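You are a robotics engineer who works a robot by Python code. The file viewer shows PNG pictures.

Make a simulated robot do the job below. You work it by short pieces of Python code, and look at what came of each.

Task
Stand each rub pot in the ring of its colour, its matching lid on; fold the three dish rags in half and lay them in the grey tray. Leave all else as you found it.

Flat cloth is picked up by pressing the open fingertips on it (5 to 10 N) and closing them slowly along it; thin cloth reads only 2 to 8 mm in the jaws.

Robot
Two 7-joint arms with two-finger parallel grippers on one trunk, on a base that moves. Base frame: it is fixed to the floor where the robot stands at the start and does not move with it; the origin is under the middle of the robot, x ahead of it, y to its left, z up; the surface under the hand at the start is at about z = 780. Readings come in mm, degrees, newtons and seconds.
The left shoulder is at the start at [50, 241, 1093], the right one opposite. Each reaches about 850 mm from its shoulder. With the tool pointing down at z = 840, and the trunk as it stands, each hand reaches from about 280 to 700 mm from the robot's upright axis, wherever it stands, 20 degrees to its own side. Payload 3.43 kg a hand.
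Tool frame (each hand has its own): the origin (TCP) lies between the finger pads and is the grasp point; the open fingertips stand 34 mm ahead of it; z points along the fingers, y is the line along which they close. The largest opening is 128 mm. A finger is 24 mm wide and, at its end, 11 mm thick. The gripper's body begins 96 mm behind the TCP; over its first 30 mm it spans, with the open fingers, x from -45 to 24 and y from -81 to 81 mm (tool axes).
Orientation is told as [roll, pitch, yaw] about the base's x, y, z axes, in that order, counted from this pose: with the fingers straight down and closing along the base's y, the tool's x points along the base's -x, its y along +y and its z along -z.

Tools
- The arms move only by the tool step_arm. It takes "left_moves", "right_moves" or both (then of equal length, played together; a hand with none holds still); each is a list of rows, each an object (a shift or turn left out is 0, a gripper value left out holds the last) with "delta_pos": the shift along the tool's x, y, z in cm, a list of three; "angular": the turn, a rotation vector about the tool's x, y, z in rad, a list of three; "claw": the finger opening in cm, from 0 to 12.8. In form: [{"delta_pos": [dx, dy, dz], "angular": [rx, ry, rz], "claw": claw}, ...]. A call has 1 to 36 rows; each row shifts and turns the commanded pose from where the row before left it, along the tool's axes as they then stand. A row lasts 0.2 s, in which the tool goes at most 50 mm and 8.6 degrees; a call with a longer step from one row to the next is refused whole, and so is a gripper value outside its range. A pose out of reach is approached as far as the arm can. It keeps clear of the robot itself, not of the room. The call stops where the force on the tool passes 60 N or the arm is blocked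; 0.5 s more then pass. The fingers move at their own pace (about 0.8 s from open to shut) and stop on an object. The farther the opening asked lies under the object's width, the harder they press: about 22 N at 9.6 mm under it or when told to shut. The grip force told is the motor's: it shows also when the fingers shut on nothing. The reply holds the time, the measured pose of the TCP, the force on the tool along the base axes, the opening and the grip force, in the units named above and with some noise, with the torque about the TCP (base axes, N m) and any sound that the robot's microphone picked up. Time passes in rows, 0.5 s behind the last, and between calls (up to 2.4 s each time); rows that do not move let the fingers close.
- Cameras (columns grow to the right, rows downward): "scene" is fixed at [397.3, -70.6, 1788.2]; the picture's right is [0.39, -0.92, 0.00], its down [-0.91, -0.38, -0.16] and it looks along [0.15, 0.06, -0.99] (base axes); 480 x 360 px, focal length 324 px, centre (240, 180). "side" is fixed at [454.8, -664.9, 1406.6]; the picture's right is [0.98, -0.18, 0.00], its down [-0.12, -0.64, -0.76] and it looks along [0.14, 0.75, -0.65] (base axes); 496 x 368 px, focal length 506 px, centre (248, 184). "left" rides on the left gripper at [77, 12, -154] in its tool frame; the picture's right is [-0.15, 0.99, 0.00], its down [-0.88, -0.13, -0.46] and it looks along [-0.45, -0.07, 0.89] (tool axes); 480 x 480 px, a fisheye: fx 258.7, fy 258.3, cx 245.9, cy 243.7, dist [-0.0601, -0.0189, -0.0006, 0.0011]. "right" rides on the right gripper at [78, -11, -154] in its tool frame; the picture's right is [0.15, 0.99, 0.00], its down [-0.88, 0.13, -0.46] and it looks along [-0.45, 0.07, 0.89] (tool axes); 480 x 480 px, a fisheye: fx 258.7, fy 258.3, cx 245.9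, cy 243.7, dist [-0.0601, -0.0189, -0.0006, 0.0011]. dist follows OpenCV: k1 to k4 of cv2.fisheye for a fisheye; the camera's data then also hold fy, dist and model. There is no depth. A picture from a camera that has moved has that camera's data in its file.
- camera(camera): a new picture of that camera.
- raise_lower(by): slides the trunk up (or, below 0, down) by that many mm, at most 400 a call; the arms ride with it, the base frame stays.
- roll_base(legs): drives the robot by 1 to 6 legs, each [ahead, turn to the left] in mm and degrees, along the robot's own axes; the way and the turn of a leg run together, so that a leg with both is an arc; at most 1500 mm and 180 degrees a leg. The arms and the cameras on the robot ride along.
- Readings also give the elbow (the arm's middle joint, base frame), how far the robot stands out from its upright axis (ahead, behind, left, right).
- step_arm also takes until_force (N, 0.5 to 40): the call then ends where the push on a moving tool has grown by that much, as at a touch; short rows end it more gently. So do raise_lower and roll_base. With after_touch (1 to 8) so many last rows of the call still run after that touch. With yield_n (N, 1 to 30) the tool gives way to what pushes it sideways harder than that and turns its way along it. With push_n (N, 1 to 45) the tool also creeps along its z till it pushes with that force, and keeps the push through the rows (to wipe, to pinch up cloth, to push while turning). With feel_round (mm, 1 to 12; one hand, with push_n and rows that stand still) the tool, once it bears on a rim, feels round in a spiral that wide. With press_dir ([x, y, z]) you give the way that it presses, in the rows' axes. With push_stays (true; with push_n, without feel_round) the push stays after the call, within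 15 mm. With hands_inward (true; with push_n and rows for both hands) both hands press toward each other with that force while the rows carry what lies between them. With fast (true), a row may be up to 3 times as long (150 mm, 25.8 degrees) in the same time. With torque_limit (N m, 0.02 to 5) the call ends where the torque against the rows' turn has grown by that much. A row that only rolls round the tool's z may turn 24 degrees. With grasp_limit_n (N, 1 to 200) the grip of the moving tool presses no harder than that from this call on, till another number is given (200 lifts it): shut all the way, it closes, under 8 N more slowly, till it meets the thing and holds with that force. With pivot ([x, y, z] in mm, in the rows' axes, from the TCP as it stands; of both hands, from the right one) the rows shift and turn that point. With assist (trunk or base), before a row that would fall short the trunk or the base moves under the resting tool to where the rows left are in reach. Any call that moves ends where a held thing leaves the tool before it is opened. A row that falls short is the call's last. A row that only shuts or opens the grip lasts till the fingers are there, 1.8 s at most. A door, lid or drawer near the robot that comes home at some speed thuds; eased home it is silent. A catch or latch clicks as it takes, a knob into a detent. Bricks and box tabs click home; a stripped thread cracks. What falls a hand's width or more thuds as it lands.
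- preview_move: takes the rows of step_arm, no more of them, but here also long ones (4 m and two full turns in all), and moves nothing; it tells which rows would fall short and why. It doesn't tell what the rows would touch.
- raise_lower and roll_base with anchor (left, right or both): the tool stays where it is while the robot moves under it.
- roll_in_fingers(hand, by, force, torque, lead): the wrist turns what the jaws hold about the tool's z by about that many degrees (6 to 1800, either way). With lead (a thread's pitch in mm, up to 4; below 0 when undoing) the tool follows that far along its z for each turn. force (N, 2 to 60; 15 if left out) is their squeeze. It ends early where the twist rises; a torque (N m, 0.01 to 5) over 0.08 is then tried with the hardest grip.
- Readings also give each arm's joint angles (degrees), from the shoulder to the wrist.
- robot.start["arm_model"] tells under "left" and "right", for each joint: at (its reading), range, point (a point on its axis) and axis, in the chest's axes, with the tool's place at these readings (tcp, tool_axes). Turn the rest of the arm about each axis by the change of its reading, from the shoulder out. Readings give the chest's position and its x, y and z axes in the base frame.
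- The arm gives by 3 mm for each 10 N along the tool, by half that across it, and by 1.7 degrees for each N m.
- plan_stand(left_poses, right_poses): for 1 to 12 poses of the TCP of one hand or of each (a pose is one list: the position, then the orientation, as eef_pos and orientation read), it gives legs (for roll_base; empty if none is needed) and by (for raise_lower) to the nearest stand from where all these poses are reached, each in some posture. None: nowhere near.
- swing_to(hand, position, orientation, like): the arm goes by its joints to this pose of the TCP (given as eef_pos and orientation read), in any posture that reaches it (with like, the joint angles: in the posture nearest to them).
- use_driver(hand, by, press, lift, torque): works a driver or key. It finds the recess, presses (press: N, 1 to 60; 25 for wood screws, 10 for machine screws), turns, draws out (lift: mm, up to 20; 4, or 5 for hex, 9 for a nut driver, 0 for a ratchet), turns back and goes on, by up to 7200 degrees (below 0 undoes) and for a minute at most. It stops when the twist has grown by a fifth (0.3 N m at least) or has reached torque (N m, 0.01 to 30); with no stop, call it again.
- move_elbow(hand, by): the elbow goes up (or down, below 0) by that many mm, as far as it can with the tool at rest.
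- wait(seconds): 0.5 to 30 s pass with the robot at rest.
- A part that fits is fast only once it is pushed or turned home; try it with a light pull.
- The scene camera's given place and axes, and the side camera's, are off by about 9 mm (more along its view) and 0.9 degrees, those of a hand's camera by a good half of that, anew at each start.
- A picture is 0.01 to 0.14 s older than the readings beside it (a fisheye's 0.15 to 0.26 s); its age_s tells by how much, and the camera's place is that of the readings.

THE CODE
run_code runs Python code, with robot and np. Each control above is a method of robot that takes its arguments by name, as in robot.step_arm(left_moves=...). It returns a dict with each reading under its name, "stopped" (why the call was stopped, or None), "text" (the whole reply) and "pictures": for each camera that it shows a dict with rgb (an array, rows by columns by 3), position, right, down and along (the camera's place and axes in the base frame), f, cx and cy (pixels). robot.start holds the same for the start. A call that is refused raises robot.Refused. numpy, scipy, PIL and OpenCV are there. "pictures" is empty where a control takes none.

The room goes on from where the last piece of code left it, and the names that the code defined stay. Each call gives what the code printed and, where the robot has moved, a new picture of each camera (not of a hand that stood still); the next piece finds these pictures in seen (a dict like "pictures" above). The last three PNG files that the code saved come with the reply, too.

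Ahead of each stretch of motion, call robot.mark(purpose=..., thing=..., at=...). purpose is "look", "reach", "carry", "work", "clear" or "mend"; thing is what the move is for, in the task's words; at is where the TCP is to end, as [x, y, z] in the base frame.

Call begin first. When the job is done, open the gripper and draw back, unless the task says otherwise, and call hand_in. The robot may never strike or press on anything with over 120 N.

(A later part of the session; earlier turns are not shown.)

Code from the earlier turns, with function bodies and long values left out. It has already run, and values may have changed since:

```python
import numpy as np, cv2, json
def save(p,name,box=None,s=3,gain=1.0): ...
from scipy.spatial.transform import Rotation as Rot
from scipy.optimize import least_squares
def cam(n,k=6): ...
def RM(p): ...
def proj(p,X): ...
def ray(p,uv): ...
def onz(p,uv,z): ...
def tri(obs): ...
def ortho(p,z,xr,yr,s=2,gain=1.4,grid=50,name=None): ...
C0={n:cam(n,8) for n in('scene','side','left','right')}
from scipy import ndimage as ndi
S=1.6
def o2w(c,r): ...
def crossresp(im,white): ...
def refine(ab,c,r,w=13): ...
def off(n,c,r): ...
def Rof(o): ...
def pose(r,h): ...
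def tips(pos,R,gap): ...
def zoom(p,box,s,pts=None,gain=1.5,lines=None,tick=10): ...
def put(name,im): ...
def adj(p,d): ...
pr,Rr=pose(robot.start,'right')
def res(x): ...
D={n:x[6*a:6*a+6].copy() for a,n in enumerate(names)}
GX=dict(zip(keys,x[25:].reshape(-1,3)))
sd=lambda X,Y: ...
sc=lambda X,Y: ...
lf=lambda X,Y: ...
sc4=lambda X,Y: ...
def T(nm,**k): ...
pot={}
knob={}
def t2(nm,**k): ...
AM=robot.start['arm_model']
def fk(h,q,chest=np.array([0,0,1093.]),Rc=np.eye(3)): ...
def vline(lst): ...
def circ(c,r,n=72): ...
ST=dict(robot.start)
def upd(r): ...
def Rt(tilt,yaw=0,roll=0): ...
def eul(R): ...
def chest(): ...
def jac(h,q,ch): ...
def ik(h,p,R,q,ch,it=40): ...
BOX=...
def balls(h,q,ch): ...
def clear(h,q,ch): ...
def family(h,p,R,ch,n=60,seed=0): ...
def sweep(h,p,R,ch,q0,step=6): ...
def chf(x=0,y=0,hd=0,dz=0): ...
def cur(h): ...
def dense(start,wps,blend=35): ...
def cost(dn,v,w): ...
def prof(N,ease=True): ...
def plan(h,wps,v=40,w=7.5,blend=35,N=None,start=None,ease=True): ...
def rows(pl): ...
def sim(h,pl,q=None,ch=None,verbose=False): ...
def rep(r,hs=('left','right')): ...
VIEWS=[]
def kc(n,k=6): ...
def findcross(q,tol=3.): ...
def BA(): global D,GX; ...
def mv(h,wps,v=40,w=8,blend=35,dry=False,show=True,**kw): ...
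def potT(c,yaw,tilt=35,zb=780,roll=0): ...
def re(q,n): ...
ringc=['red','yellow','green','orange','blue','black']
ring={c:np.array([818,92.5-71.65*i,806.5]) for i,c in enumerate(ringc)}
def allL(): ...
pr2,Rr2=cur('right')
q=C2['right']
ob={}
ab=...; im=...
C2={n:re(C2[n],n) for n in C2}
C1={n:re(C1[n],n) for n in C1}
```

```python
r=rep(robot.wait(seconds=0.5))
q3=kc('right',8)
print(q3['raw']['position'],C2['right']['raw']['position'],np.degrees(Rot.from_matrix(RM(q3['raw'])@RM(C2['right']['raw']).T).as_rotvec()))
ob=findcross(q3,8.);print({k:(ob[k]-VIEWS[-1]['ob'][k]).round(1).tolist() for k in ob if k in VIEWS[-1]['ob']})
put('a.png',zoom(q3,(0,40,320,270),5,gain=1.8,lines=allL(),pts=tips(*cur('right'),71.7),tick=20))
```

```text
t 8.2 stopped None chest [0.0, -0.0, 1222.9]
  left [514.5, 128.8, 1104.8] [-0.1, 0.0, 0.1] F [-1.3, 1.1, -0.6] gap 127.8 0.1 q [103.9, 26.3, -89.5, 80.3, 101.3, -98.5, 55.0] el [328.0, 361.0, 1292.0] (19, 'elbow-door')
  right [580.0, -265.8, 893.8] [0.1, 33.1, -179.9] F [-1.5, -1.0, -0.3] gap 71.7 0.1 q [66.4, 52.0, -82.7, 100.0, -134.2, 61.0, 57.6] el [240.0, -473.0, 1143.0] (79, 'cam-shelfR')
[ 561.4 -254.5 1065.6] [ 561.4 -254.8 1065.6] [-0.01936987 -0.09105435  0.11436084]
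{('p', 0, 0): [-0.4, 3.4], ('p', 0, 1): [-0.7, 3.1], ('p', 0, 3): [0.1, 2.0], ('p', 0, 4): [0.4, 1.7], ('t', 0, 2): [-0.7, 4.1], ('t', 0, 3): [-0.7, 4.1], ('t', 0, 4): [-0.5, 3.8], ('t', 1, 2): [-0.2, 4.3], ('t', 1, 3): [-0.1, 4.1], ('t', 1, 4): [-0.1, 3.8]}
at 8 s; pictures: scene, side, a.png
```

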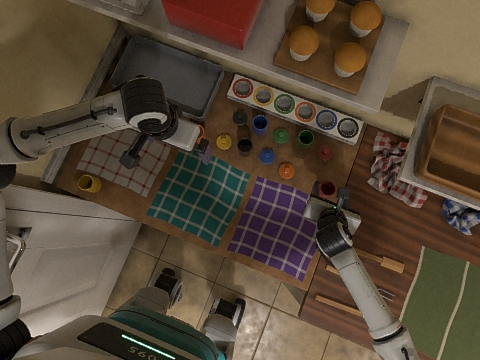

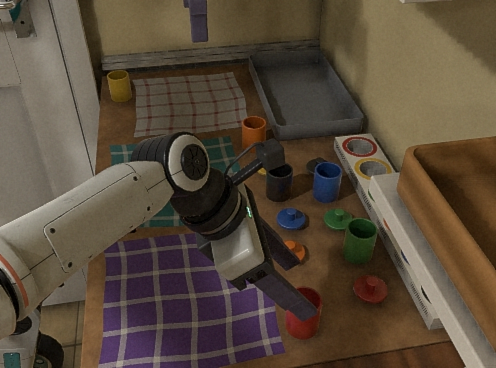

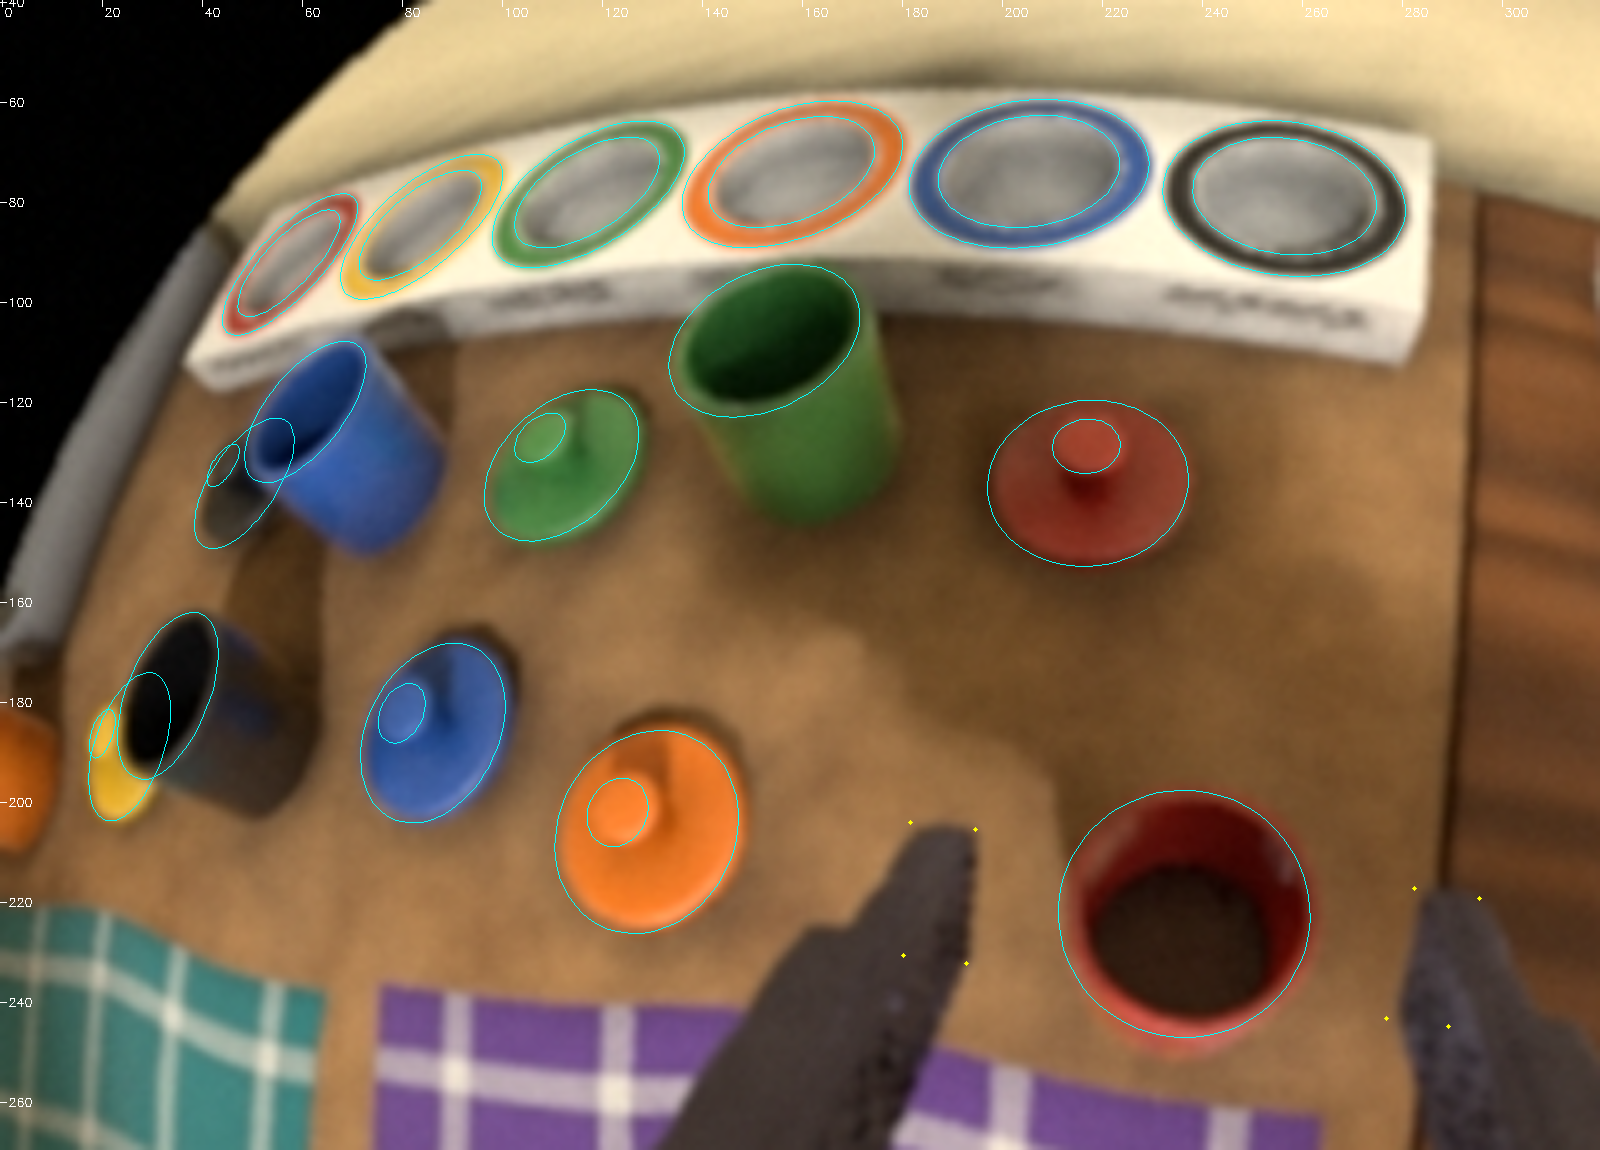

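```python
pr2,Rr2=cur('right')
VIEWS[-1]=dict(n='right',p=q3['raw'],ob=ob,fix=[(pr2+Rr2@[0,-35.85,34],(193.5,218.7),.7),(pr2+Rr2@[0,35.85,34],(281.3,230.7),.7)],base=0)
BA()
q3=re(q3,'right');C2={n:re(C2[n],n) for n in C2};C1={n:re(C1[n],n) for n in C1};K={n:re(C0[n],n) for n in C0}
def samp(q,uv):
    return np.stack([ndi.map_coordinates(q['rgb'][...,c].astype(float),[uv[...,1],uv[...,0]],order=3,mode='nearest') for c in range(3)],-1) if 'spl' not in q else np.stack([ndi.map_coordinates(q['spl'][c],[uv[...,1],uv[...,0]],order=3,mode='nearest',prefilter=False) for c in range(3)],-1)
def edges(q,c,r,win=2.2,n=60,ang=None,thr=4,pol=None):
    if 'spl' not in q:q['spl']=[ndi.spline_filter(ndi.gaussian_filter(q['rgb'][...,k].astype(float),.5),mode='nearest') for k in range(3)]
    a=np.linspace(0,2*np.pi,n,endpoint=False)
    if ang is not None:
        d=np.array(c[:2])-q['position'][:2];a0=np.arctan2(d[1],d[0]);rel=np.degrees(np.abs((a-a0+np.pi)%(2*np.pi)-np.pi));a=a[(rel>=ang[0])&(rel<=ang[1])]
    P_=lambda aa:proj(q,np.c_[c[0]+r*np.cos(aa),c[1]+r*np.sin(aa),np.full(len(aa),c[2])])
    u=P_(a);t=P_(a+.01)-P_(a-.01);nn=np.c_[t[:,1],-t[:,0]];nn/=np.linalg.norm(nn,axis=1)[:,None]
    nn*=np.sign(((u-proj(q,c))*nn).sum(1))[:,None]
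    s=np.arange(-win-.2,win+.21,.1);I=samp(q,u[:,None]+s[None,:,None]*nn[:,None]);dI=np.gradient(I,axis=1)*10
    g=np.linalg.norm(dI,axis=2) if pol is None else dI@np.array(pol,float)/np.linalg.norm(pol)
    k=g.argmax(1);ok=(k>1)&(k<len(s)-2)&(g.max(1)>thr)
    return (u+s[k][:,None]*nn)[ok],a[ok],nn[ok]
def fitc(items,c0,free=(0,1),freer=False,wins=(2.5,1.5,1.2),zs=None):
    # items: (view,dz,r,ang,pol)
    c=np.array(c0,float);dr=0
    for win in wins:
        E=[edges(q,c+[0,0,dz],r+dr,win,ang=ang,pol=pol) for q,dz,r,ang,pol in items]
        def f(x,reg=True):
            cc=c.copy();cc[list(free)]+=x[:len(free)];rr=dr+(x[-1] if freer else 0);o=[]
            for (q,dz,r,ang,pol),(u,a,nn) in zip(items,E):
                if len(a):o.append(((proj(q,np.c_[cc[0]+(r+rr)*np.cos(a),cc[1]+(r+rr)*np.sin(a),np.full(len(a),cc[2]+dz)])-u)*nn).sum(1))
            return np.concatenate(o+[x*.02])
        s=least_squares(f,np.zeros(len(free)+freer),loss='cauchy',f_scale=.35)
        c[list(free)]+=s.x[:len(free)];dr+=s.x[-1] if freer else 0
    return c,dr,len(s.fun),np.median(np.abs(s.fun))
def pf(nm,o):print(nm,o[0].round(1),'dr',round(o[1],2),'n',o[2],'med',round(o[3],2));return o[0]
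for i,c in enumerate(ringc):
    V=[K['scene'],q3]+([K['side']] if i<2 else [])+([C1['left']] if i<4 else [])
    for q in V: pf('   '+c,fitc([(q,0,33.5,None,(1,1,1))],ring[c],freer=True))
    ring[c]=pf(c,fitc([(q,0,33.5,None,(1,1,1)) for q in V],ring[c],free=(0,1,2),freer=True))
```

```text
BA cost 129 1095 z 780.7 shift [-0.35 -0.14  0.13]
  scene [  6.7   2.9 -11.4] [-0.36 -0.34  0.89]
  side [3.4 3.8 7.8] [-0.17 -0.26 -0.15]
  left [-0.7 -6.5 -1.9] [-0.27 -0.04  0.5 ]
  right [ 6.4 -1.4 -7.8] [-0.4  -0.02  0.04]
  view err [[-0.2, -0.1, 0.0], [-0.2, -0.2, -0.2], [0.0, 0.0, 0.0], [-0.0, 0.0, 0.0], [0.1, -0.1, 0.2], [0.2, 0.4, 0.5], [-0.3, 0.3, 0.1]]
   red [818.6  93.1 806.5] dr 0.13 n 63 med 0.1
   red [817.5  90.6 806.5] dr -0.75 n 63 med 0.1
   red [818.6  94.2 806.5] dr 0.44 n 63 med 0.1
   red [818.2  93.2 806.5] dr 0.15 n 63 med 0.1
red [818.4  93.2 806.7] dr 0.2 n 244 med 0.2
   yellow [818.6  21.3 806.5] dr 0.43 n 63 med 0.08
   yellow [817.7  19.5 806.5] dr -0.4 n 63 med 0.19
   yellow [818.8  22.1 806.5] dr 0.77 n 50 med 0.09
   yellow [818.2  21.4 806.5] dr 0.37 n 63 med 0.18
yellow [818.7  21.3 806.5] dr 0.52 n 227 med 0.2
   green [818.8 -50.6 806.5] dr 0.41 n 63 med 0.01
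   green [817.7 -52.  806.5] dr -0.22 n 63 med 0.1
   green [818.1 -50.4 806.5] dr 0.22 n 63 med 0.11
green [819.3 -50.8 805.1] dr 0.17 n 184 med 0.1
   orange [ 818.9 -122.5  806.5] dr 0.35 n 63 med 0.02
   orange [ 817.9 -123.4  806.5] dr -0.2 n 63 med 0.1
   orange [ 818.6 -122.3  806.5] dr 0.07 n 63 med 0.11
orange [ 819.3 -122.7  805.3] dr 0.11 n 184 med 0.1
   blue [ 818.9 -194.2  806.5] dr 0.25 n 63 med 0.09
   blue [ 818.  -194.8  806.5] dr -0.18 n 63 med 0.1
blue [ 819.7 -194.4  804.7] dr 0.14 n 124 med 0.1
   black [ 819.2 -266.1  806.5] dr 0.15 n 63 med 0.1
   black [ 818.1 -266.2  806.5] dr -0.36 n 63 med 0.09
black [ 820.2 -266.3  804.3] dr -0.01 n 124 med 0.1
at 8 s; pictures: none, as the robot has not moved
```

```python
for i,c in enumerate(ringc): ring[c]=np.array([818.4,93.2-71.86*i,806.])
def potitems(V,r=23.4,ri=20.8):
    return [(q,0,r,(0,75),None) for q in V]+[(q,0,ri,(110,180),(1,1,1)) for q in V]
for c,V in dict(yellow=[K['side'],K['left'],C1['left'],K['scene']],red=[K['side'],q3,K['scene']],orange=[K['side'],K['left'],C1['left']],black=[K['side'],K['left'],C1['left'],K['scene']],blue=[K['side'],K['left'],C1['left'],K['scene'],q3],green=[K['side'],K['scene'],q3]).items():
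    pot[c]=pf(c,fitc(potitems(V),pot[c],free=(0,1,2),freer=True,wins=(1.5,1.2,1.)))
pf('red outer',fitc([(q3,0,23.4,(0,120),(-1,2,0))],pot['red'],freer=True));pf('red inner',fitc([(q3,0,21,None,(1,1,1))],pot['red'],freer=True))
ch=chest();qa=np.array(ST['left_joint angles'])
yawY,tiltY=62,45
pY,RY=potT(pot['yellow'],yawY,tiltY);fY=np.array([np.cos(np.radians(yawY)),np.sin(np.radians(yawY)),0])
pYpre=pY-55*fY+[0,0,22];RYpre=Rt(tiltY,yawY-6)
F=sweep('left',pYpre,RYpre,ch,[-8,6,4,126,-26,-102,59],2)
for o in F[:40:4]:print(*o)
```

```text
yellow [350.3 414.7 839.5] dr 0.33 n 170 med 0.09
red [ 605.7 -266.4  837.3] dr -1.28 n 136 med 0.17
orange [620.  167.5 839.3] dr 0.3 n 135 med 0.1
black [635.3  13.1 838.5] dr -1.27 n 195 med 0.2
blue [720.5  -4.3 837.5] dr -1.68 n 239 med 0.2
green [ 729.  -151.9  837.2] dr -1.53 n 137 med 0.19
red outer [ 605.3 -266.5  837.3] dr -0.58 n 27 med 0.19
red inner [ 606.7 -267.4  837.3] dr -0.06 n 55 med 0.13
[-54. 274. 932.] [-23.3   6.7  -9.9 137.3 -38.9 -92.3  59. ] (39, 'body-handle') 7
[-59. 247. 932.] [-24.1   1.6  -7.6 137.3 -40.8 -88.9  55. ] (39, 'body-handle') 7
[-60. 233. 933.] [-24.5  -1.   -6.5 137.3 -41.7 -87.2  52.9] (39, 'body-handle') 7
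[-62. 213. 934.] [-24.8  -4.9  -4.8 137.3 -42.9 -84.5  50. ] (39, 'body-handle') 7
[-42. 319. 936.] [-21.5  15.4 -14.2 137.3 -35.1 -97.9  66.4] (26, 'elbow-handle') 7
[-62. 186. 938.] [-25.2 -10.2  -2.6 137.3 -44.3 -80.7  46. ] (39, 'body-handle') 7
[-33. 343. 941.] [ -20.1   20.2  -16.7  137.3  -32.6 -100.7   70.7] (3, 'elbow-handle') 7
[-27. 354. 944.] [ -19.3   22.5  -18.1  137.3  -31.3 -102.    72.8] (-8, 'elbow-handle') 7
[-22. 365. 947.] [ -18.4   24.8  -19.5  137.3  -29.9 -103.3   75. ] (-18, 'elbow-handle') 7
[-16. 376. 951.] [ -17.5   27.   -20.9  137.3  -28.6 -104.5   77.2] (-27, 'elbow-handle') 7
at 8 s; pictures: none, as the robot has not moved
```

```python
qb=min(F,key=lambda o:abs(o[0][1]-272)+(o[0][2]>1000)*999)[1];print(qb)
for t in np.linspace(0,1,11):
    q=qa+(qb-qa)*t;P_,R=fk('left',q,*ch);print(round(t,1),P_[7].round(),P_[5].round(),P_[3].round(),R[:,2].round(2),clear('left',q,ch))
q=sim('left',plan('left',[(pY-10*fY+[0,0,3],RY),(pY,RY)],v=18,start=(pYpre,RYpre)),qb,ch)
pYc=np.array([470,230,905.]);RYc=Rt(tiltY,0)
q=sim('left',plan('left',[(pY+[3,-3,25],RY),(pY+[40,-60,45],Rt(tiltY,50)),(pYc,RYc)],start=(pY,RY)),q,ch,verbose=True)
chD=chf(134,12,10,130)
pYd=chD[0]+chD[1]@(pYc-ch[0]);RYd=chD[1]@RYc;print('after drive',pYd.round(),clear('left',q,chD))
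pp,RRp=potT(ring['yellow'],-15,tiltY,zb=783)
q=sim('left',plan('left',[(pp+[-15,5,70],RRp),(pp,RRp)],start=(pYd,RYd)),q,chD,verbose=True)
```

```text
[-23.3   6.7  -9.9 137.3 -38.9 -92.3  59. ]
0.0 [ 515.  129. 1105.] [ 515.  130. 1341.] [ 328.  361. 1292.] [ 0. -0. -1.] (19, 'elbow-door')
0.1 [ 512.  101. 1043.] [ 498.   99. 1279.] [ 341.  351. 1232.] [ 0.06  0.01 -1.  ] (33, 'elbow-door')
0.2 [505.  71. 995.] [ 474.   79. 1229.] [ 339.  341. 1170.] [ 0.13 -0.03 -0.99] (41, 'elbow-door')
0.3 [496.  44. 960.] [ 446.   70. 1189.] [ 324.  332. 1108.] [ 0.21 -0.11 -0.97] (45, 'elbow-door')
0.4 [489.  28. 937.] [ 418.   70. 1158.] [ 296.  323. 1051.] [ 0.3  -0.18 -0.94] (40, 'upper-handle')
0.5 [484.  29. 921.] [ 391.   80. 1132.] [ 255.  315. 1001.] [ 0.4  -0.22 -0.89] (19, 'elbow-handle')
0.6 [480.  53. 907.] [ 364.   98. 1108.] [204. 306. 961.] [ 0.49 -0.19 -0.85] (14, 'elbow-handle')
0.7 [468. 102. 890.] [ 336.  123. 1084.] [144. 298. 932.] [ 0.56 -0.09 -0.82] (23, 'elbow-handle')
0.8 [441. 174. 872.] [ 303.  151. 1063.] [ 79. 290. 917.] [ 0.58  0.09 -0.81] (33, 'elbow-handle')
0.9 [391. 260. 860.] [ 266.  182. 1044.] [ 12. 282. 917.] [ 0.53  0.33 -0.78] (41, 'elbow-handle')
1.0 [317. 351. 865.] [ 223.  212. 1032.] [-54. 274. 932.] [ 0.4   0.59 -0.71] (39, 'body-handle')
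sim left 6 rows; clear (21, 'body-handle') err 0.0 jmargin 8 end q [-17.   8.  -2. 128. -34. -90.  61.] elbow [-23. 282. 924.]
[344. 397. 855.] [-17. 282. 922.] [-16.   8.  -2. 130. -34. -92.  59.] (23, 'body-handle') 0.0
[355. 381. 873.] [ -4. 281. 919.] [-14.   8.  -4. 132. -34. -95.  56.] (36, 'body-handle') 0.0
[374. 352. 883.] [  8. 280. 917.] [-11.   8.  -8. 133. -34. -96.  53.] (43, 'elbow-handle') 0.0
[389. 331. 888.] [ 15. 284. 917.] [-10.   9. -11. 133. -31. -94.  49.] (38, 'elbow-handle') 0.0
[402. 314. 892.] [ 19. 292. 918.] [-10.  10. -12. 133. -27. -92.  46.] (31, 'elbow-handle') 0.0
[414. 299. 894.] [ 23. 301. 919.] [ -9.  12. -13. 134. -23. -90.  42.] (21, 'elbow-handle') 0.0
[426. 284. 896.] [ 28. 311. 921.] [ -8.  14. -13. 134. -18. -88.  39.] (11, 'elbow-handle') 0.0
[439. 269. 899.] [ 36. 321. 923.] [ -6.  16. -13. 133. -12. -86.  35.] (1, 'elbow-handle') 0.0
[451. 254. 901.] [ 46. 332. 926.] [ -5.  18. -13. 132.  -6. -84.  31.] (-10, 'elbow-handle') 0.0
[461. 241. 903.] [ 56. 341. 929.] [ -3.  20. -14. 131.  -1. -82.  27.] (-19, 'elbow-handle') 0.0
[468. 233. 905.] [ 62. 346. 931.] [ -1.  21. -14. 130.   3. -81.  25.] (-25, 'elbow-handle') 0.0
[470. 230. 905.] [ 65. 348. 932.] [ -1.  21. -14. 130.   4. -80.  24.] (-27, 'elbow-handle') 0.0
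sim left 12 rows; clear (-27, 'elbow-handle') err 0.0 jmargin 10 end q [ -1.  21. -14. 130.   4. -80.  24.] elbow [ 65. 348. 932.]
after drive [557. 320. 905.] (-44, 'elbow-handle')
[565. 310. 905.] [147. 362. 930.] [  1.  20. -16. 129.   3. -81.  24.] (-40, 'elbow-handle') 0.0
[582. 289. 906.] [167. 353. 928.] [  4.  18. -19. 126.   2. -81.  23.] (-30, 'elbow-handle') 0.0
[604. 260. 907.] [193. 339. 928.] [  9.  15. -23. 122.   1. -82.  23.] (-18, 'elbow-handle') 0.0
[627. 231. 908.] [218. 325. 929.] [ 13.  11. -26. 117.   0. -81.  22.] (-4, 'elbow-handle') 0.0
[650. 202. 909.] [242. 311. 934.] [ 17.   8. -28. 112.   0. -80.  21.] (16, 'elbow-handle') 0.0
[673. 174. 910.] [265. 296. 940.] [ 21.   5. -31. 106.   0. -79.  21.] (39, 'elbow-handle') 0.0
[696. 145. 911.] [287. 281. 949.] [ 25.   1. -32.  99.   0. -77.  20.] (64, 'elbow-handle') 0.0
[719. 116. 912.] [308. 265. 961.] [ 29.  -2. -34.  92.   1. -74.  19.] (77, 'upper-handle') 0.0
[742.  87. 914.] [329. 249. 975.] [ 33.  -6. -35.  84.   2. -71.  18.] (89, 'upper-handle') 0.0
[765.  58. 915.] [349. 232. 994.] [ 38.  -9. -36.  75.   3. -67.  17.] (90, 'wrist-shelf') 0.0
[787.  34. 902.] [ 365.  215. 1012.] [ 42. -13. -36.  64.   4. -61.  16.] (90, 'wrist-shelf') 0.0
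[796.  28. 872.] [ 368.  208. 1016.] [ 43. -14. -36.  55.   3. -54.  16.] (94, 'box-back') 0.0
[800.  26. 853.] [ 370.  204. 1019.] [ 44. -15. -36.  50.   3. -50.  16.] (90, 'box-back') 0.0
[801.  26. 846.] [ 371.  202. 1021.] [ 44. -16. -36.  48.   3. -48.  16.] (88, 'box-back') 0.0
sim left 14 rows; clear (-40, 'elbow-handle') err 0.0 jmargin 7 end q [ 44. -16. -36.  48.   3. -48.  16.] elbow [ 371.  202. 1021.]
at 8 s; pictures: none, as the robot has not moved
```

```python
qs_,qd_=kc('scene',6),kc('side',6)
put('a.png',np.hstack([zoom(qs_,(0,170,90,300),8,tick=10),zoom(qd_,(0,0,100,130),8,tick=10)]))
put('b.png',zoom(K['right'],(330,40,480,240),5,gain=1.3,tick=20))
```

```text
at 8 s; pictures: a.png, b.png
```

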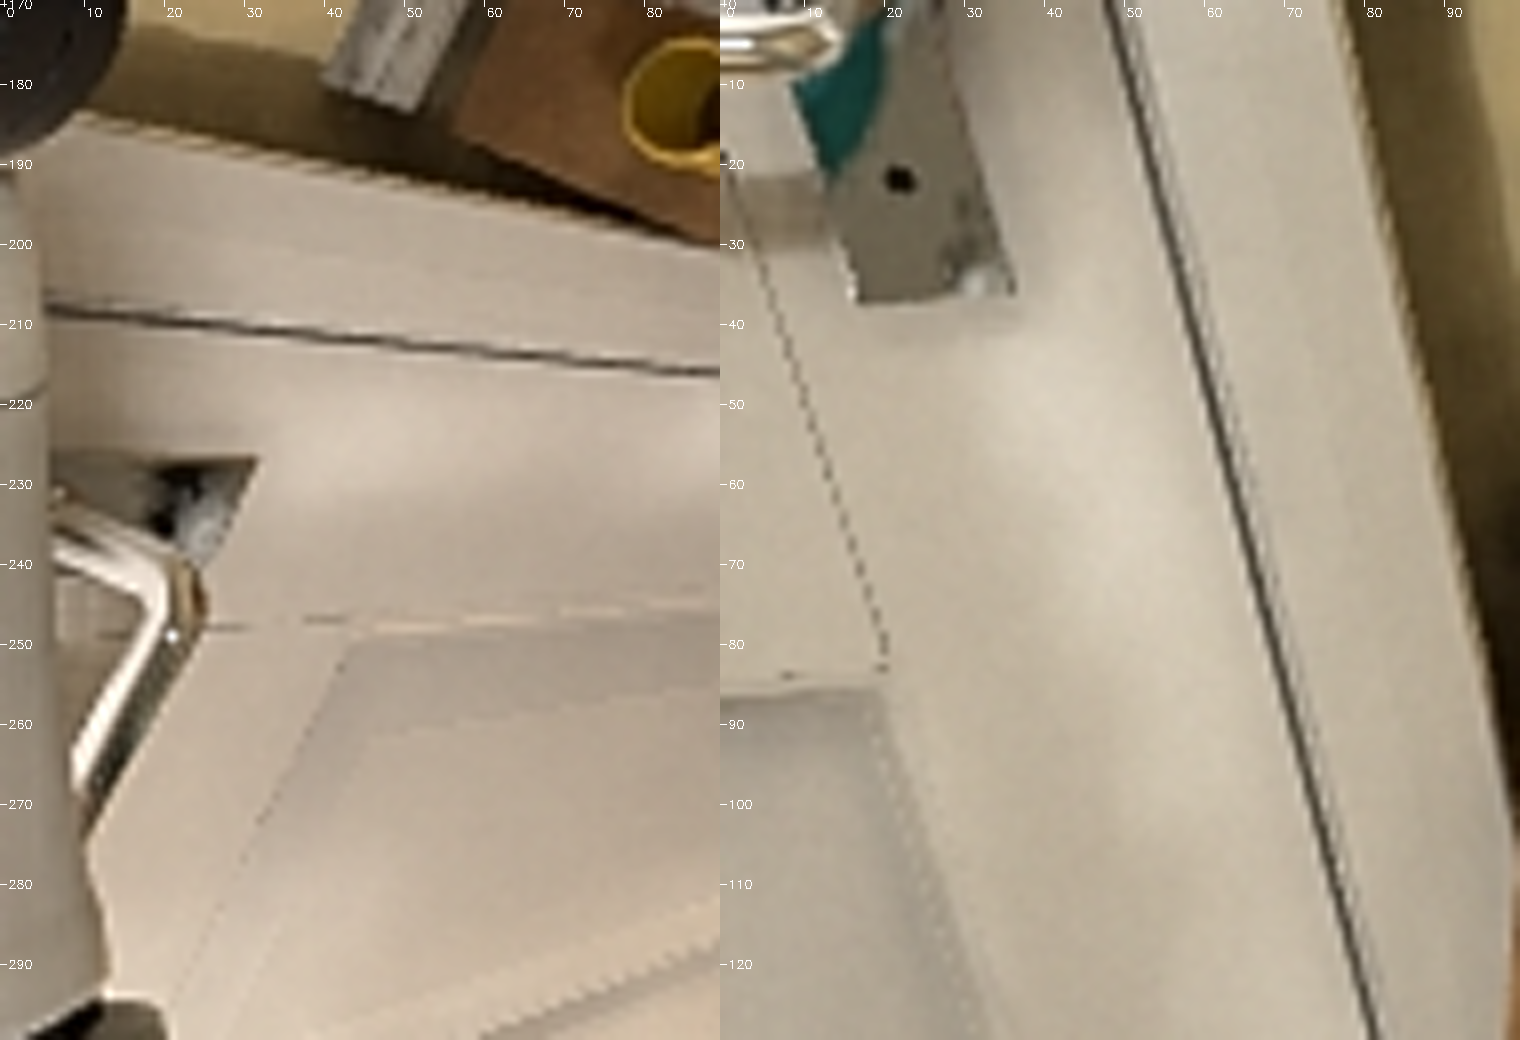

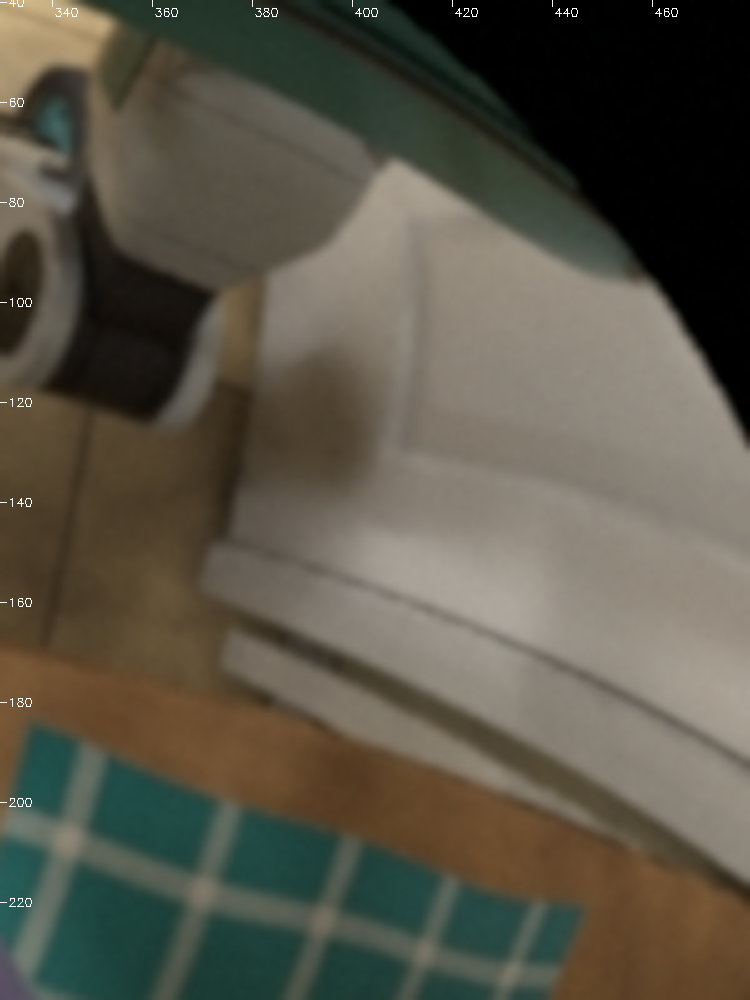

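```python
t2('plate corner',scene=(31.5,226.7),side=(36.5,36.3));t2('lever bend',scene=(20,243),side=(9,5));t2('panel corner',scene=(42.5,250),side=(20,85.5))
print('frame edge',vline([('scene',(10,184)),('scene',(80,199)),('side',(77,0)),('side',(97,90))]))
print('gap',vline([('scene',(6,208)),('scene',(88,216)),('side',(48,0)),('side',(81,128))]))
```

```text
plate corner [192. 448. 929.] [array([-0.,  0.]), array([ 0., -0.])]
lever bend [ 168.  403. 1017.] [array([ 0. , -0.1]), array([-0.1, -0. ])]
panel corner [119. 457. 811.] [array([ 0.5, -1.2]), array([-1.8,  0.1])]
frame edge (array([298., 416.]), array([ 1.7, -1.5, -0.2, -0. ]))
gap (array([232., 462.]), array([ 0.5, -0.5,  0.1, -0.1]))
at 8 s; pictures: none, as the robot has not moved
```

```python
BOX['door']=([-900,446,0],[232,700,2100]);BOX['frame']=([228,433,0],[300,700,2100]);BOX['handle']=([20,391,1002],[183,450,1032])
def Rrag(f,s): return Rot.from_euler('y',-f,degrees=True).as_matrix()@Rot.from_euler('x',s,degrees=True).as_matrix()@Rt(0,90)
def tipT(t,f,s,cl=None):
    R=Rrag(f,s);return (np.array(t,float)-34*R[:,2],R,cl)
RAG={'w':(505,365),'t':(453,93),'p':(453,-183)}
def ragpath(h,g,nxt=None,sL=0,sR=15,half=90):
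    xc,yc=RAG[g];d=half if h=='left' else -half;s=sL if h=='left' else sR;yT=332+d
    W=[tipT((xc,yc+d,780),0,s),tipT((xc+15,yc+d,930),22,s),tipT((640,yT,955),32,s),tipT((828,yT,935),45,s+3),tipT((722,yT,795),22,s+5),tipT((690,yT,870),22,s+5)]
    if nxt: W+=[tipT((RAG[nxt][0],RAG[nxt][1]+d,810),0,s),tipT((RAG[nxt][0],RAG[nxt][1]+d,780),0,s)]
    return W
import io,contextlib
def quiet(f,*a,**k):
    b=io.StringIO()
    with contextlib.redirect_stdout(b): o=f(*a,**k)
    return o,b.getvalue().strip()
for base in((135,12,10),(140,-10,15),(135,-40,15),(150,0,6)):
    chD=chf(*base,130);print('BASE',base)
    for h,q0 in(('left',[20,10,-10,90,0,-105,80]),('right',[80,20,-80,70,-90,90,140])):
        W=ragpath(h,'w');F_=sweep(h,W[0][0],W[0][1],chD,q0,3)
        if not F_: print(h,'none');continue
        if h=='left':
            c=[o for o in F_ if o[0][2]<1100 and o[3]>=4]
            if not c: print('no post',F_[0]);continue
            o=min(c,key=lambda o:o[0][1])
        else:o=min(F_,key=lambda o:abs(o[0][2]-1150)+(o[1][1]<-5)*500)
        print(' ',h,o);q=o[1]
        for g,nx in(('w','t'),('t','p'),('p',None)):
            W=ragpath(h,g,nx);q,t=quiet(sim,h,plan(h,W[1:],start=W[0][:2],v=45),q,chD);print('    ',g,t)
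```

```text
BASE (135, 12, 10)
  left (array([344., 207., 992.]), array([  37. ,  -18.7,   49.5,   93.4,  -40. , -103.9,   30.5]), (14, 'box-wallL'), 4)
     w sim left 25 rows; clear (14, 'box-wallL') err 28.7 jmargin 0 end q [  -1.  -23.  -10.  115.  -25. -115.   79.] elbow [177. 138. 939.]
     t sim left 33 rows; clear (38, 'wrist-shelf') err 46.6 jmargin 0 end q [  24.  -23.  -60.   78.   11. -109.  146.] elbow [287. 145. 972.]
     p sim left 26 rows; clear (-65, 'elbow-frame') err 22.2 jmargin 0 end q [ 56.  44. -57.  84.  53. -76. 114.] elbow [ 305.  494. 1102.]
  right (array([ 446.,  -90., 1044.]), array([  52.1,  -12.7,  -75.6,   64.4, -130.8,   77.2,  171.2]), (113, 'body-table'), 1)
     w sim right 25 rows; clear (45, 'wrist-shelf') err 0.1 jmargin 0 end q [  20.   31.  -52.  123. -139.   93.  163.] elbow [ 354. -342.  969.]
     t sim right 33 rows; clear (41, 'wrist-shelf') err 5.6 jmargin 0 end q [ -17.   94.  -27.  125. -102.   41.  134.] elbow [ 301. -518. 1232.]
     p sim right 26 rows; clear (46, 'wrist-shelf') err 99.5 jmargin 0 end q [  54.   -7.  -57.   66. -150.   76.  153.] elbow [ 466. -117. 1053.]
BASE (140, -10, 15)
  left (array([ 344.,  205., 1004.]), array([  40.3,  -18.9,   48.6,   86.8,  -41.5, -101.6,   30.2]), (14, 'box-wallL'), 4)
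     w sim left 25 rows; clear (14, 'box-wallL') err 27.2 jmargin 0 end q [   1.  -23.  -11.  112.  -25. -115.   76.] elbow [180. 122. 939.]
     t sim left 33 rows; clear (38, 'wrist-shelf') err 46.3 jmargin 0 end q [  23.  -23.  -62.   79.   10. -109.  142.] elbow [273. 134. 969.]
     p sim left 26 rows; clear (-65, 'elbow-door') err 19.0 jmargin 0 end q [ 59.  38. -59.  77.  53. -75. 108.] elbow [ 297.  466. 1102.]
  right (array([ 446.,  -90., 1027.]), array([  47.5,  -12.5,  -67.7,   65.1, -138.7,   80.8,  171.1]), (113, 'body-table'), 1)
     w sim right 25 rows; clear (45, 'wrist-shelf') err 0.1 jmargin 0 end q [  18.   32.  -52.  125. -142.   93.  169.] elbow [ 381. -350.  968.]
     t sim right 33 rows; clear (41, 'wrist-shelf') err 27.7 jmargin 0 end q [ -21.  103.  -33.  130. -110.   28.  148.] elbow [ 365. -515. 1271.]
     p sim right 26 rows; clear (28, 'body-shelfR') err 160.3 jmargin 0 end q [  55.   -4.  -59.   69. -149.   76.  158.] elbow [ 490. -128. 1054.]
BASE (135, -40, 15)
  left (array([ 373.,  185., 1043.]), array([ 51.2, -19.3,  63.9,  81.1, -52.4, -93.7,  23. ]), (14, 'box-wallL'), 4)
     w sim left 25 rows; clear (14, 'box-wallL') err 26.9 jmargin 0 end q [   3.  -23.   -5.  112.  -25. -115.   70.] elbow [187.  97. 940.]
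     t sim left 33 rows; clear (38, 'wrist-shelf') err 51.4 jmargin 0 end q [  16.  -23.  -54.   84.    0. -112.  132.] elbow [241.  99. 957.]
     p sim left 26 rows; clear (42, 'wrist-shelf') err 35.6 jmargin 0 end q [ 45.  -4.  18.  72. -10. -92.  60.] elbow [ 348.  251. 1016.]
  right (array([ 447.,  -89., 1059.]), array([  54.4,  -17.7,  -74.3,   53.5, -130.4,   74.3,  171.3]), (113, 'body-table'), 1)
     w sim right 25 rows; clear (45, 'wrist-shelf') err 0.1 jmargin 0 end q [  20.   26.  -53.  121. -144.   95.  169.] elbow [ 382. -347.  958.]
     t sim right 33 rows; clear (41, 'wrist-shelf') err 28.4 jmargin 0 end q [ -25.   94.  -23.  131. -114.   40.  151.] elbow [ 348. -553. 1228.]
     p sim right 26 rows; clear (36, 'body-shelfR') err 170.4 jmargin 0 end q [  57.  -10.  -58.   59. -150.   73.  156.] elbow [ 479. -125. 1068.]
BASE (150, 0, 6)
  left (array([225., 397., 957.]), array([   9.8,   27.6,    8.6,   98.6,   27.2, -111.4,   80.2]), (-29, 'elbow-frame'), 4)
     w sim left 25 rows; clear (-49, 'elbow-frame') err 4.5 jmargin 0 end q [  16.   28.  -43.  121.   34. -111.  138.] elbow [253. 388. 959.]
     t sim left 33 rows; clear (-65, 'elbow-door') err 13.0 jmargin 0 end q [  34.  -12.  -71.   87.   29. -107.  162.] elbow [353. 181. 977.]
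     p sim left 26 rows; clear (-65, 'elbow-door') err 50.8 jmargin 0 end q [ 51.  54. -54.  92.  55. -75. 116.] elbow [ 307.  503. 1111.]
  right (array([ 446.,  -89., 1061.]), array([  54.8,  -19.4,  -81.7,   58.3, -126.4,   73.8,  171.3]), (113, 'body-table'), 1)
     w sim right 25 rows; clear (45, 'wrist-shelf') err 2.1 jmargin 0 end q [  22.   26.  -57.  121. -141.   94.  163.] elbow [ 355. -340.  962.]
     t sim right 33 rows; clear (41, 'wrist-shelf') err 7.3 jmargin 0 end q [  -9.   83.  -28.  126. -108.   55.  134.] elbow [ 267. -538. 1174.]
     p sim right 26 rows; clear (46, 'wrist-shelf') err 106.7 jmargin 0 end q [  54.  -15.  -58.   61. -152.   75.  152.] elbow [ 459. -114. 1058.]
at 8 s; pictures: none, as the robot has not moved
```

```python
import time,os
print(os.cpu_count())
def rod(a,t):
    # a (...,3) unit, t (...)
    c=np.cos(t)[...,None,None];s=np.sin(t)[...,None,None];K_=np.zeros(a.shape[:-1]+(3,3))
    K_[...,0,1]=-a[...,2];K_[...,0,2]=a[...,1];K_[...,1,0]=a[...,2];K_[...,1,2]=-a[...,0];K_[...,2,0]=-a[...,1];K_[...,2,1]=a[...,0]
    return c*np.eye(3)+s*K_+(1-c)*(a[...,:,None]*a[...,None,:])
MM={h:dict(p=np.array(AM[h]['point']),a=np.array(AM[h]['axis'])/np.linalg.norm(AM[h]['axis'],axis=1)[:,None],at=np.array(AM[h]['at']),lo=np.array(AM[h]['range'])[:,0],hi=np.array(AM[h]['range'])[:,1],tcp=np.array(AM[h]['tcp']),ta=np.array(AM[h]['tool_axes']).T) for h in('left','right')}
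def mvv(R,v): return (R@v[...,None])[...,0]
def bfk(h,Q):
    m=MM[h];n=len(Q);R=np.tile(np.eye(3),(n,1,1));t=np.zeros((n,3));P_=[];A=[]
    Ri=rod(m['a'][None],np.radians(Q-m['at']))
    for i in range(7):
        P_.append(R@m['p'][i]+t);A.append(R@m['a'][i]);t=mvv(R,m['p'][i]-Ri[:,i]@m['p'][i])+t;R=R@Ri[:,i]
    P_.append(R@m['tcp']+t);return np.stack(P_,1),np.stack(A,1),R@m['ta']
def bik(h,Q,p,R,it=3,clip=False):
    for _ in range(it):
        P_,A,RR=bfk(h,Q);J=np.concatenate([np.cross(A,P_[:,7:8]-P_[:,:7])/1000,A],2).transpose(0,2,1)
        E=R@RR.transpose(0,2,1);w=.5*np.stack([E[:,2,1]-E[:,1,2],E[:,0,2]-E[:,2,0],E[:,1,0]-E[:,0,1]],1)
        e=np.c_[(p-P_[:,7])/1000,w];dq=mvv(J.transpose(0,2,1),np.linalg.solve(J@J.transpose(0,2,1)+1e-4*np.eye(6),e[...,None])[...,0])
        dq*=np.minimum(1,.4/np.abs(dq).max(1))[:,None];Q=Q+np.degrees(dq)
    return Q
RAD=np.array([50,50,50,62,46,46,46,54,46,34,34,30,26,14,14])
def bballs(h,Q):
    P_,A,R=bfk(h,Q);s=1 if h=='left' else -1;S_,E_,W_,T_=P_[:,1],P_[:,3],P_[:,5],P_[:,7]
    L=[S_+(E_-S_)*a for a in(.3,.55,.8,1)]+[E_+(W_-E_)*a for a in(.25,.5,.75,1)]+[T_+R@np.array(v,float) for v in([0,0,-180],[0,52,-122],[0,-52,-122],[-42,0,-125],[82,12*s,-165],[0,0,-60],[0,0,-10])]
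    return np.stack(L,1),T_,R
BN=['up1','up2','up3','elbow','f1','f2','f3','wrist','flange','body+','body-','box','cam','fing','fing']
def boxd(B,lo,hi): return np.linalg.norm(np.maximum(np.maximum(np.array(lo)-B,B-np.array(hi)),0),axis=-1)-RAD
def Rax(ax,d): return rod(np.tile(np.eye(3)[ax],(len(d),1)),np.radians(d))
# params: base(3) + per rag: f1..f4, per hand: s0,ds,seed offset
def evalrag(X,base,g,cams,half=92,detail=False):
    n=len(X);c=np.c_[base[:,:2],np.full(n,1223.)];Rc=Rax(2,base[:,2]);xc,yc=RAG[g];pen=np.zeros(n);BB={};info={}
    for hi_,h in enumerate(('left','right')):
        d=half*(1-2*hi_);yT=332+d;s0,ds,sw=X[:,4+3*hi_],X[:,5+3*hi_],X[:,6+3*hi_]
        tp=np.array([(xc,yc+d,780),(xc+20,yc+d,925),(640,yT,950),(820,yT,925),(720,yT,795),(700,yT,870)],float);fs=np.c_[np.zeros(n),X[:,:4],X[:,3]];ss=np.array([0,.1,.6,1,1,1])
        Rb=Rt(0,cams[hi_]);tg=[]
        for u in np.r_[np.arange(0,5,1/4),5]:
            i=min(int(u),4);f=u-i;R=Rax(1,-(fs[:,i]*(1-f)+fs[:,i+1]*f))@Rax(0,s0+ds*(ss[i]*(1-f)+ss[i+1]*f))@Rb
            p=tp[i]*(1-f)+tp[i+1]*f-34*R[:,:,2];tg.append((mvv(Rc.transpose(0,2,1),p-c),Rc.transpose(0,2,1)@R))
        qa_=np.array([15,5,-5,100,0,-105,0.]) if h=='left' else np.array([15,5,-5,100,-180,105,-180.])
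        qb_=np.array([100,35,-100,100,100,-80,30.]) if h=='left' else np.array([100,35,-100,100,-80,80,-130.])
        Q=qa_+(qb_-qa_)*sw[:,None];Q[:,6]+=(cams[hi_]-base[:,2])*(1 if h=='left' else -1)
        Q=bik(h,Q,*tg[0],it=12)
        for j in(4,6):Q[:,j]=(Q[:,j]+180)%360-180
        BB[h]=[];mn=dict(room=np.full(n,999.),body=np.full(n,999.),jm=np.full(n,999.),ext=np.full(n,999.),err=np.zeros(n));q0=Q.copy()
        for p,R in tg:
            Q=bik(h,Q,p,R,2);B,T_,_=bballs(h,Q);Bw=(Rc[:,None]@B[...,None])[...,0]+c[:,None];BB[h].append(B)
            for b,(lo,hi) in BOX.items():
                if b!='table' and (h=='left' or b.startswith('shelf')): mn['room']=np.minimum(mn['room'],boxd(Bw,lo,hi).min(1))
            mn['body']=np.minimum(mn['body'],boxd(B,[-140,-150,-300],[135,150,60])[:,2:].min(1))
            mn['jm']=np.minimum(mn['jm'],np.minimum(Q-MM[h]['lo'],MM[h]['hi']-Q).min(1));mn['ext']=np.minimum(mn['ext'],Q[:,3]);mn['err']=np.maximum(mn['err'],np.linalg.norm(T_-p,axis=1))
        pen+=np.maximum(30-mn['room'],0)**2/100+np.maximum(25-mn['body'],0)**2/100+np.maximum(9-mn['jm'],0)**2/9+np.maximum(28-mn['ext'],0)**2/50+np.minimum(mn['err'],50)/2+(s0/18)**2*.5+(ds/14)**2*.5
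        info[h]={k:round(float(v[0])) for k,v in mn.items()};info[h+'q']=q0[0].round()
    dd=np.min([(np.linalg.norm(a[:,:,None]-b[:,None],axis=-1)-RAD[:,None]-RAD[None]).min((1,2)) for a,b in zip(BB['left'],BB['right'])],0)
    pen+=np.maximum(25-dd,0)**2/100+np.maximum(X[:,3]-22,0)**2/60+np.maximum(X[:,2]-45,0)**2/100;info['arms']=round(dd[0])
    return (pen,info) if detail else pen
def cem(f,mu,sg,it=14,n=120,seed=0):
    rg=np.random.default_rng(seed);mu=np.array(mu,float);sg=np.array(sg,float);best=(1e9,mu)
    for _ in range(it):
        X=mu+sg*rg.normal(size=(n,len(mu)));X[0]=best[1];v=np.nan_to_num(f(X),nan=1e6);o=np.argsort(v)[:n//7]
        best=(v[o[0]],X[o[0]]);mu=X[o].mean(0);sg=.7*X[o].std(0)+.3*sg
    return best
t0=time.time()
base=(135,0,10)
for cams in((90,90),(-90,-90),(-90,90)):
    for g in 'wtp':
        v,x_=cem(lambda X:evalrag(X,np.tile(base,(len(X),1)).astype(float),g,cams),[20,30,45,22,8,0,.2,15,5,.7],[8,8,5,5,10,8,.35,10,8,.3],it=10,n=90)
        print(cams,g,round(v,1),x_.round(1),evalrag(x_[None],np.array([base],float),g,cams,detail=True)[1])
print(time.time()-t0)
```

```text
2
(90, 90) w 5.0 [22.  29.2 42.1 18.1 32.8  0.3 -0.3 43.7  3.8  0.5] {'left': {'room': 54, 'body': 24, 'jm': 8, 'ext': 59, 'err': 0}, 'leftq': array([  11.,    0.,   -0.,   99.,  -33., -102.,   71.]), 'right': {'room': 76, 'body': 41, 'jm': 8, 'ext': 48, 'err': 0}, 'rightq': array([  29.,    1.,  -58.,   81., -137.,   57.,  153.]), 'arms': 34}
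(90, 90) t 30.0 [30.5 37.3 42.3 13.5 -8.8  9.2  0.1 58.8  3.9  0.5] {'left': {'room': 14, 'body': 19, 'jm': -4, 'ext': 51, 'err': 0}, 'leftq': array([   4.,   -1.,  -14.,  116.,   10., -119.,   98.]), 'right': {'room': 118, 'body': 60, 'jm': 5, 'ext': 27, 'err': 1}, 'rightq': array([ -7.,  46., -33., 111., -91.,  43., 108.]), 'arms': 184}
(90, 90) p 48.0 [ -1.5  -0.4  44.1  13.9 -14.8  -1.7   0.6  28.4  18.1   0.8] {'left': {'room': -26, 'body': 39, 'jm': 1, 'ext': 29, 'err': 2}, 'leftq': array([ 35.,  -3., -71.,  93.,  39., -92., 158.]), 'right': {'room': 8, 'body': 98, 'jm': 10, 'ext': 44, 'err': 3}, 'rightq': array([ 44.,  94., -90., 117., -74.,  34., 102.]), 'arms': 146}
(-90, -90) w 1.7 [33.8 29.8 44.5 15.9 18.3 -1.9 -0.2 23.8  1.9  0.9] {'left': {'room': 46, 'body': 25, 'jm': 8, 'ext': 61, 'err': 0}, 'leftq': array([  16.,    2.,    9.,   99.,  -19., -107., -116.]), 'right': {'room': 56, 'body': 88, 'jm': 13, 'ext': 40, 'err': 0}, 'rightq': array([  67.,   -6.,  -98.,   71., -111.,   54.,    1.]), 'arms': 23}
(-90, -90) t 56.2 [30.6 27.4 46.9 17.1 -3.3  8.9  0.1 18.   1.8  0.7] {'left': {'room': 15, 'body': 6, 'jm': -5, 'ext': 60, 'err': 0}, 'leftq': array([   4.,   -2.,  -18.,  116.,    3., -120.,  -80.]), 'right': {'room': 53, 'body': 1, 'jm': -5, 'ext': 35, 'err': 0}, 'rightq': array([  41.,   40.,  -77.,  123., -130.,   74.,   -3.]), 'arms': 76}
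(-90, -90) p 67.0 [-4.5  7.3 46.1 12.3 -0.9 -1.7  0.8 30.2 13.3  0.9] {'left': {'room': -50, 'body': 74, 'jm': 9, 'ext': 46, 'err': 1}, 'leftq': array([ 60., -12., -95.,  82.,  61., -87.,  -5.]), 'right': {'room': 28, 'body': 111, 'jm': 17, 'ext': 42, 'err': 1}, 'rightq': array([  66.,   94., -113.,  116.,  -70.,   36.,  -82.]), 'arms': 126}
(-90, 90) w 4.9 [21.1 23.8 44.3 20.5 34.2  2.3 -0.3 42.   2.7  0.5] {'left': {'room': 55, 'body': 27, 'jm': 8, 'ext': 59, 'err': 0}, 'leftq': array([  11.,    0.,   -1.,   99.,  -34., -101., -108.]), 'right': {'room': 68, 'body': 35, 'jm': 8, 'ext': 52, 'err': 0}, 'rightq': array([  29.,   -1.,  -57.,   81., -139.,   60.,  153.]), 'arms': 45}
(-90, 90) t 45.9 [28.6 32.2 45.7 24.7 -8.  19.7  0.1 13.3  9.9  0.5] {'left': {'room': 8, 'body': 21, 'jm': -5, 'ext': 72, 'err': 0}, 'leftq': array([   4.,    0.,  -15.,  116.,   11., -119.,  -79.]), 'right': {'room': 58, 'body': 9, 'jm': -3, 'ext': 50, 'err': 0}, 'rightq': array([  22.,   28.,  -55.,  121., -140.,   95.,  165.]), 'arms': 76}
(-90, 90) p 68.9 [ 1.1  6.4 43.4 14.3 -7.6 -1.7  0.8 30.8 19.8  0.8] {'left': {'room': -50, 'body': 81, 'jm': 16, 'ext': 42, 'err': 1}, 'leftq': array([ 62.,  -6., -97.,  88.,  63., -78.,  -3.]), 'right': {'room': 32, 'body': 96, 'jm': 9, 'ext': 42, 'err': 3}, 'rightq': array([ 45.,  94., -93., 115., -67.,  34.,  95.]), 'arms': 149}
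13.021515607833862
at 8 s; pictures: none, as the robot has not moved
```

```python
base=(134,12,10)
v,x_=cem(lambda X:evalrag(X,np.tile(base,(len(X),1)).astype(float),'w',(-90,-90)),[33,30,44,16,18,0,-.2,24,2,.9],[5,5,3,4,6,5,.2,6,5,.2],it=10,n=90)
print(round(v,1),x_.round(1),evalrag(x_[None],np.array([base],float),'w',(-90,-90),detail=True)[1])
qb=min(F,key=lambda o:abs(o[0][1]-268)+(o[0][2]>1000)*999)[1];print(qb)
print(min(clear('left',qa+(qb-qa)*t,ch) for t in np.linspace(0.1,1,30)))
q=sim('left',plan('left',[(pY-10*fY+[0,0,3],RY),(pY,RY)],v=18,start=(pYpre,RYpre)),qb,ch)
pYc=np.array([555,30,900.]);RYc=Rt(tiltY,-5)
q=sim('left',plan('left',[(pY+[3,-3,25],RY),(pY+[70,-140,50],Rt(tiltY,40)),(pYc,RYc)],start=(pY,RY)),q,ch,verbose=True)
chD=chf(134,12,10,130)
pYd=chD[0]+chD[1]@(pYc-ch[0]);RYd=chD[1]@RYc;print('after drive',pYd.round(),clear('left',q,chD),fk('left',q,*chD)[0][3].round())
pp,RRp=potT(ring['yellow'],-10,tiltY,zb=783)
q=sim('left',plan('left',[(pp+[-15,5,65],RRp),(pp,RRp)],start=(pYd,RYd)),q,chD,verbose=True)
```

```text
1.8 [32.4 26.8 43.5 19.5 19.8 -1.1 -0.2 24.2  1.9  0.7] {'left': {'room': 46, 'body': 25, 'jm': 8, 'ext': 66, 'err': 0}, 'leftq': array([  15.,    1.,    6.,  100.,  -20., -107., -114.]), 'right': {'room': 50, 'body': 82, 'jm': 15, 'ext': 50, 'err': 0}, 'rightq': array([  55.,   -3.,  -83.,   74., -124.,   64.,   -5.]), 'arms': 23}
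[-23.6   5.4  -9.4 137.3 -39.4 -91.5  58. ]
(27, 'elbow-frame')
sim left 6 rows; clear (47, 'body-frame') err 0.0 jmargin 8 end q [-17.   6.  -1. 128. -34. -89.  60.] elbow [-23. 276. 923.]
[344. 396. 855.] [-17. 275. 921.] [-16.   6.  -1. 130. -35. -92.  58.] (49, 'body-frame') 0.0
[354. 377. 871.] [ -5. 272. 919.] [-14.   6.  -4. 132. -36. -94.  55.] (64, 'body-frame') 0.0
[371. 344. 877.] [  5. 266. 916.] [-12.   5. -10. 132. -37. -95.  53.] (82, 'upper-handle') 0.0
[387. 310. 883.] [ 18. 259. 914.] [ -9.   4. -15. 131. -38. -96.  51.] (88, 'upper-handle') 0.0
[404. 276. 889.] [ 32. 252. 913.] [ -7.   3. -19. 130. -38. -96.  49.] (94, 'upper-handle') 0.0
[422. 243. 893.] [ 47. 245. 912.] [ -4.   2. -23. 128. -37. -95.  47.] (99, 'upper-handle') 0.0
[442. 211. 894.] [ 63. 240. 912.] [ -1.   1. -25. 125. -35. -94.  44.] (102, 'upper-handle') 0.0
[462. 178. 895.] [ 80. 234. 914.] [  2.   0. -27. 122. -33. -92.  42.] (105, 'upper-handle') 0.0
[483. 146. 896.] [ 98. 228. 916.] [  6.  -1. -29. 118. -29. -90.  39.] (109, 'upper-handle') 0.0
[503. 114. 897.] [116. 222. 920.] [  9.  -2. -31. 114. -26. -87.  36.] (112, 'upper-handle') 0.0
[523.  82. 898.] [136. 215. 925.] [ 13.  -3. -32. 109. -22. -84.  33.] (116, 'upper-handle') 0.0
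[540.  54. 899.] [153. 209. 932.] [ 16.  -4. -32. 105. -18. -82.  30.] (120, 'upper-handle') 0.0
[551.  36. 900.] [164. 205. 936.] [ 19.  -5. -33. 102. -15. -80.  28.] (123, 'upper-handle') 0.0
[555.  30. 900.] [168. 203. 938.] [ 19.  -5. -33. 100. -15. -79.  28.] (124, 'upper-handle') 0.0
sim left 14 rows; clear (49, 'body-frame') err 0.0 jmargin 12 end q [ 19.  -5. -33. 100. -15. -79.  28.] elbow [168. 203. 938.]
after drive [675. 138. 900.] (97, 'elbow-table') [265. 242. 938.]
[685. 129. 901.] [273. 238. 942.] [ 21.  -6. -33.  98. -14. -79.  27.] (99, 'elbow-table') 0.0
[704. 110. 903.] [290. 231. 952.] [ 24.  -8. -33.  93. -12. -76.  26.] (107, 'elbow-table') 0.0
[730.  84. 905.] [313. 220. 967.] [ 29. -10. -34.  84. -10. -73.  24.] (120, 'upper-handle') 0.0
[757.  58. 908.] [337. 209. 986.] [ 35. -13. -34.  75.  -7. -69.  22.] (102, 'wrist-shelf') 0.0
[783.  34. 900.] [ 357.  197. 1008.] [ 40. -16. -33.  64.  -5. -63.  21.] (94, 'wrist-shelf') 0.0
[795.  26. 872.] [ 363.  191. 1016.] [ 42. -18. -34.  54.  -5. -55.  21.] (96, 'box-back') 0.0
[799.  25. 853.] [ 366.  188. 1020.] [ 43. -18. -34.  49.  -5. -51.  22.] (91, 'box-back') 0.0
[801.  24. 846.] [ 367.  186. 1022.] [ 43. -19. -34.  47.  -5. -49.  23.] (90, 'box-back') 0.0
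sim left 8 rows; clear (90, 'box-back') err 0.0 jmargin 4 end q [ 43. -19. -34.  47.  -5. -49.  23.] elbow [ 367.  186. 1022.]
at 8 s; pictures: none, as the robot has not moved
```

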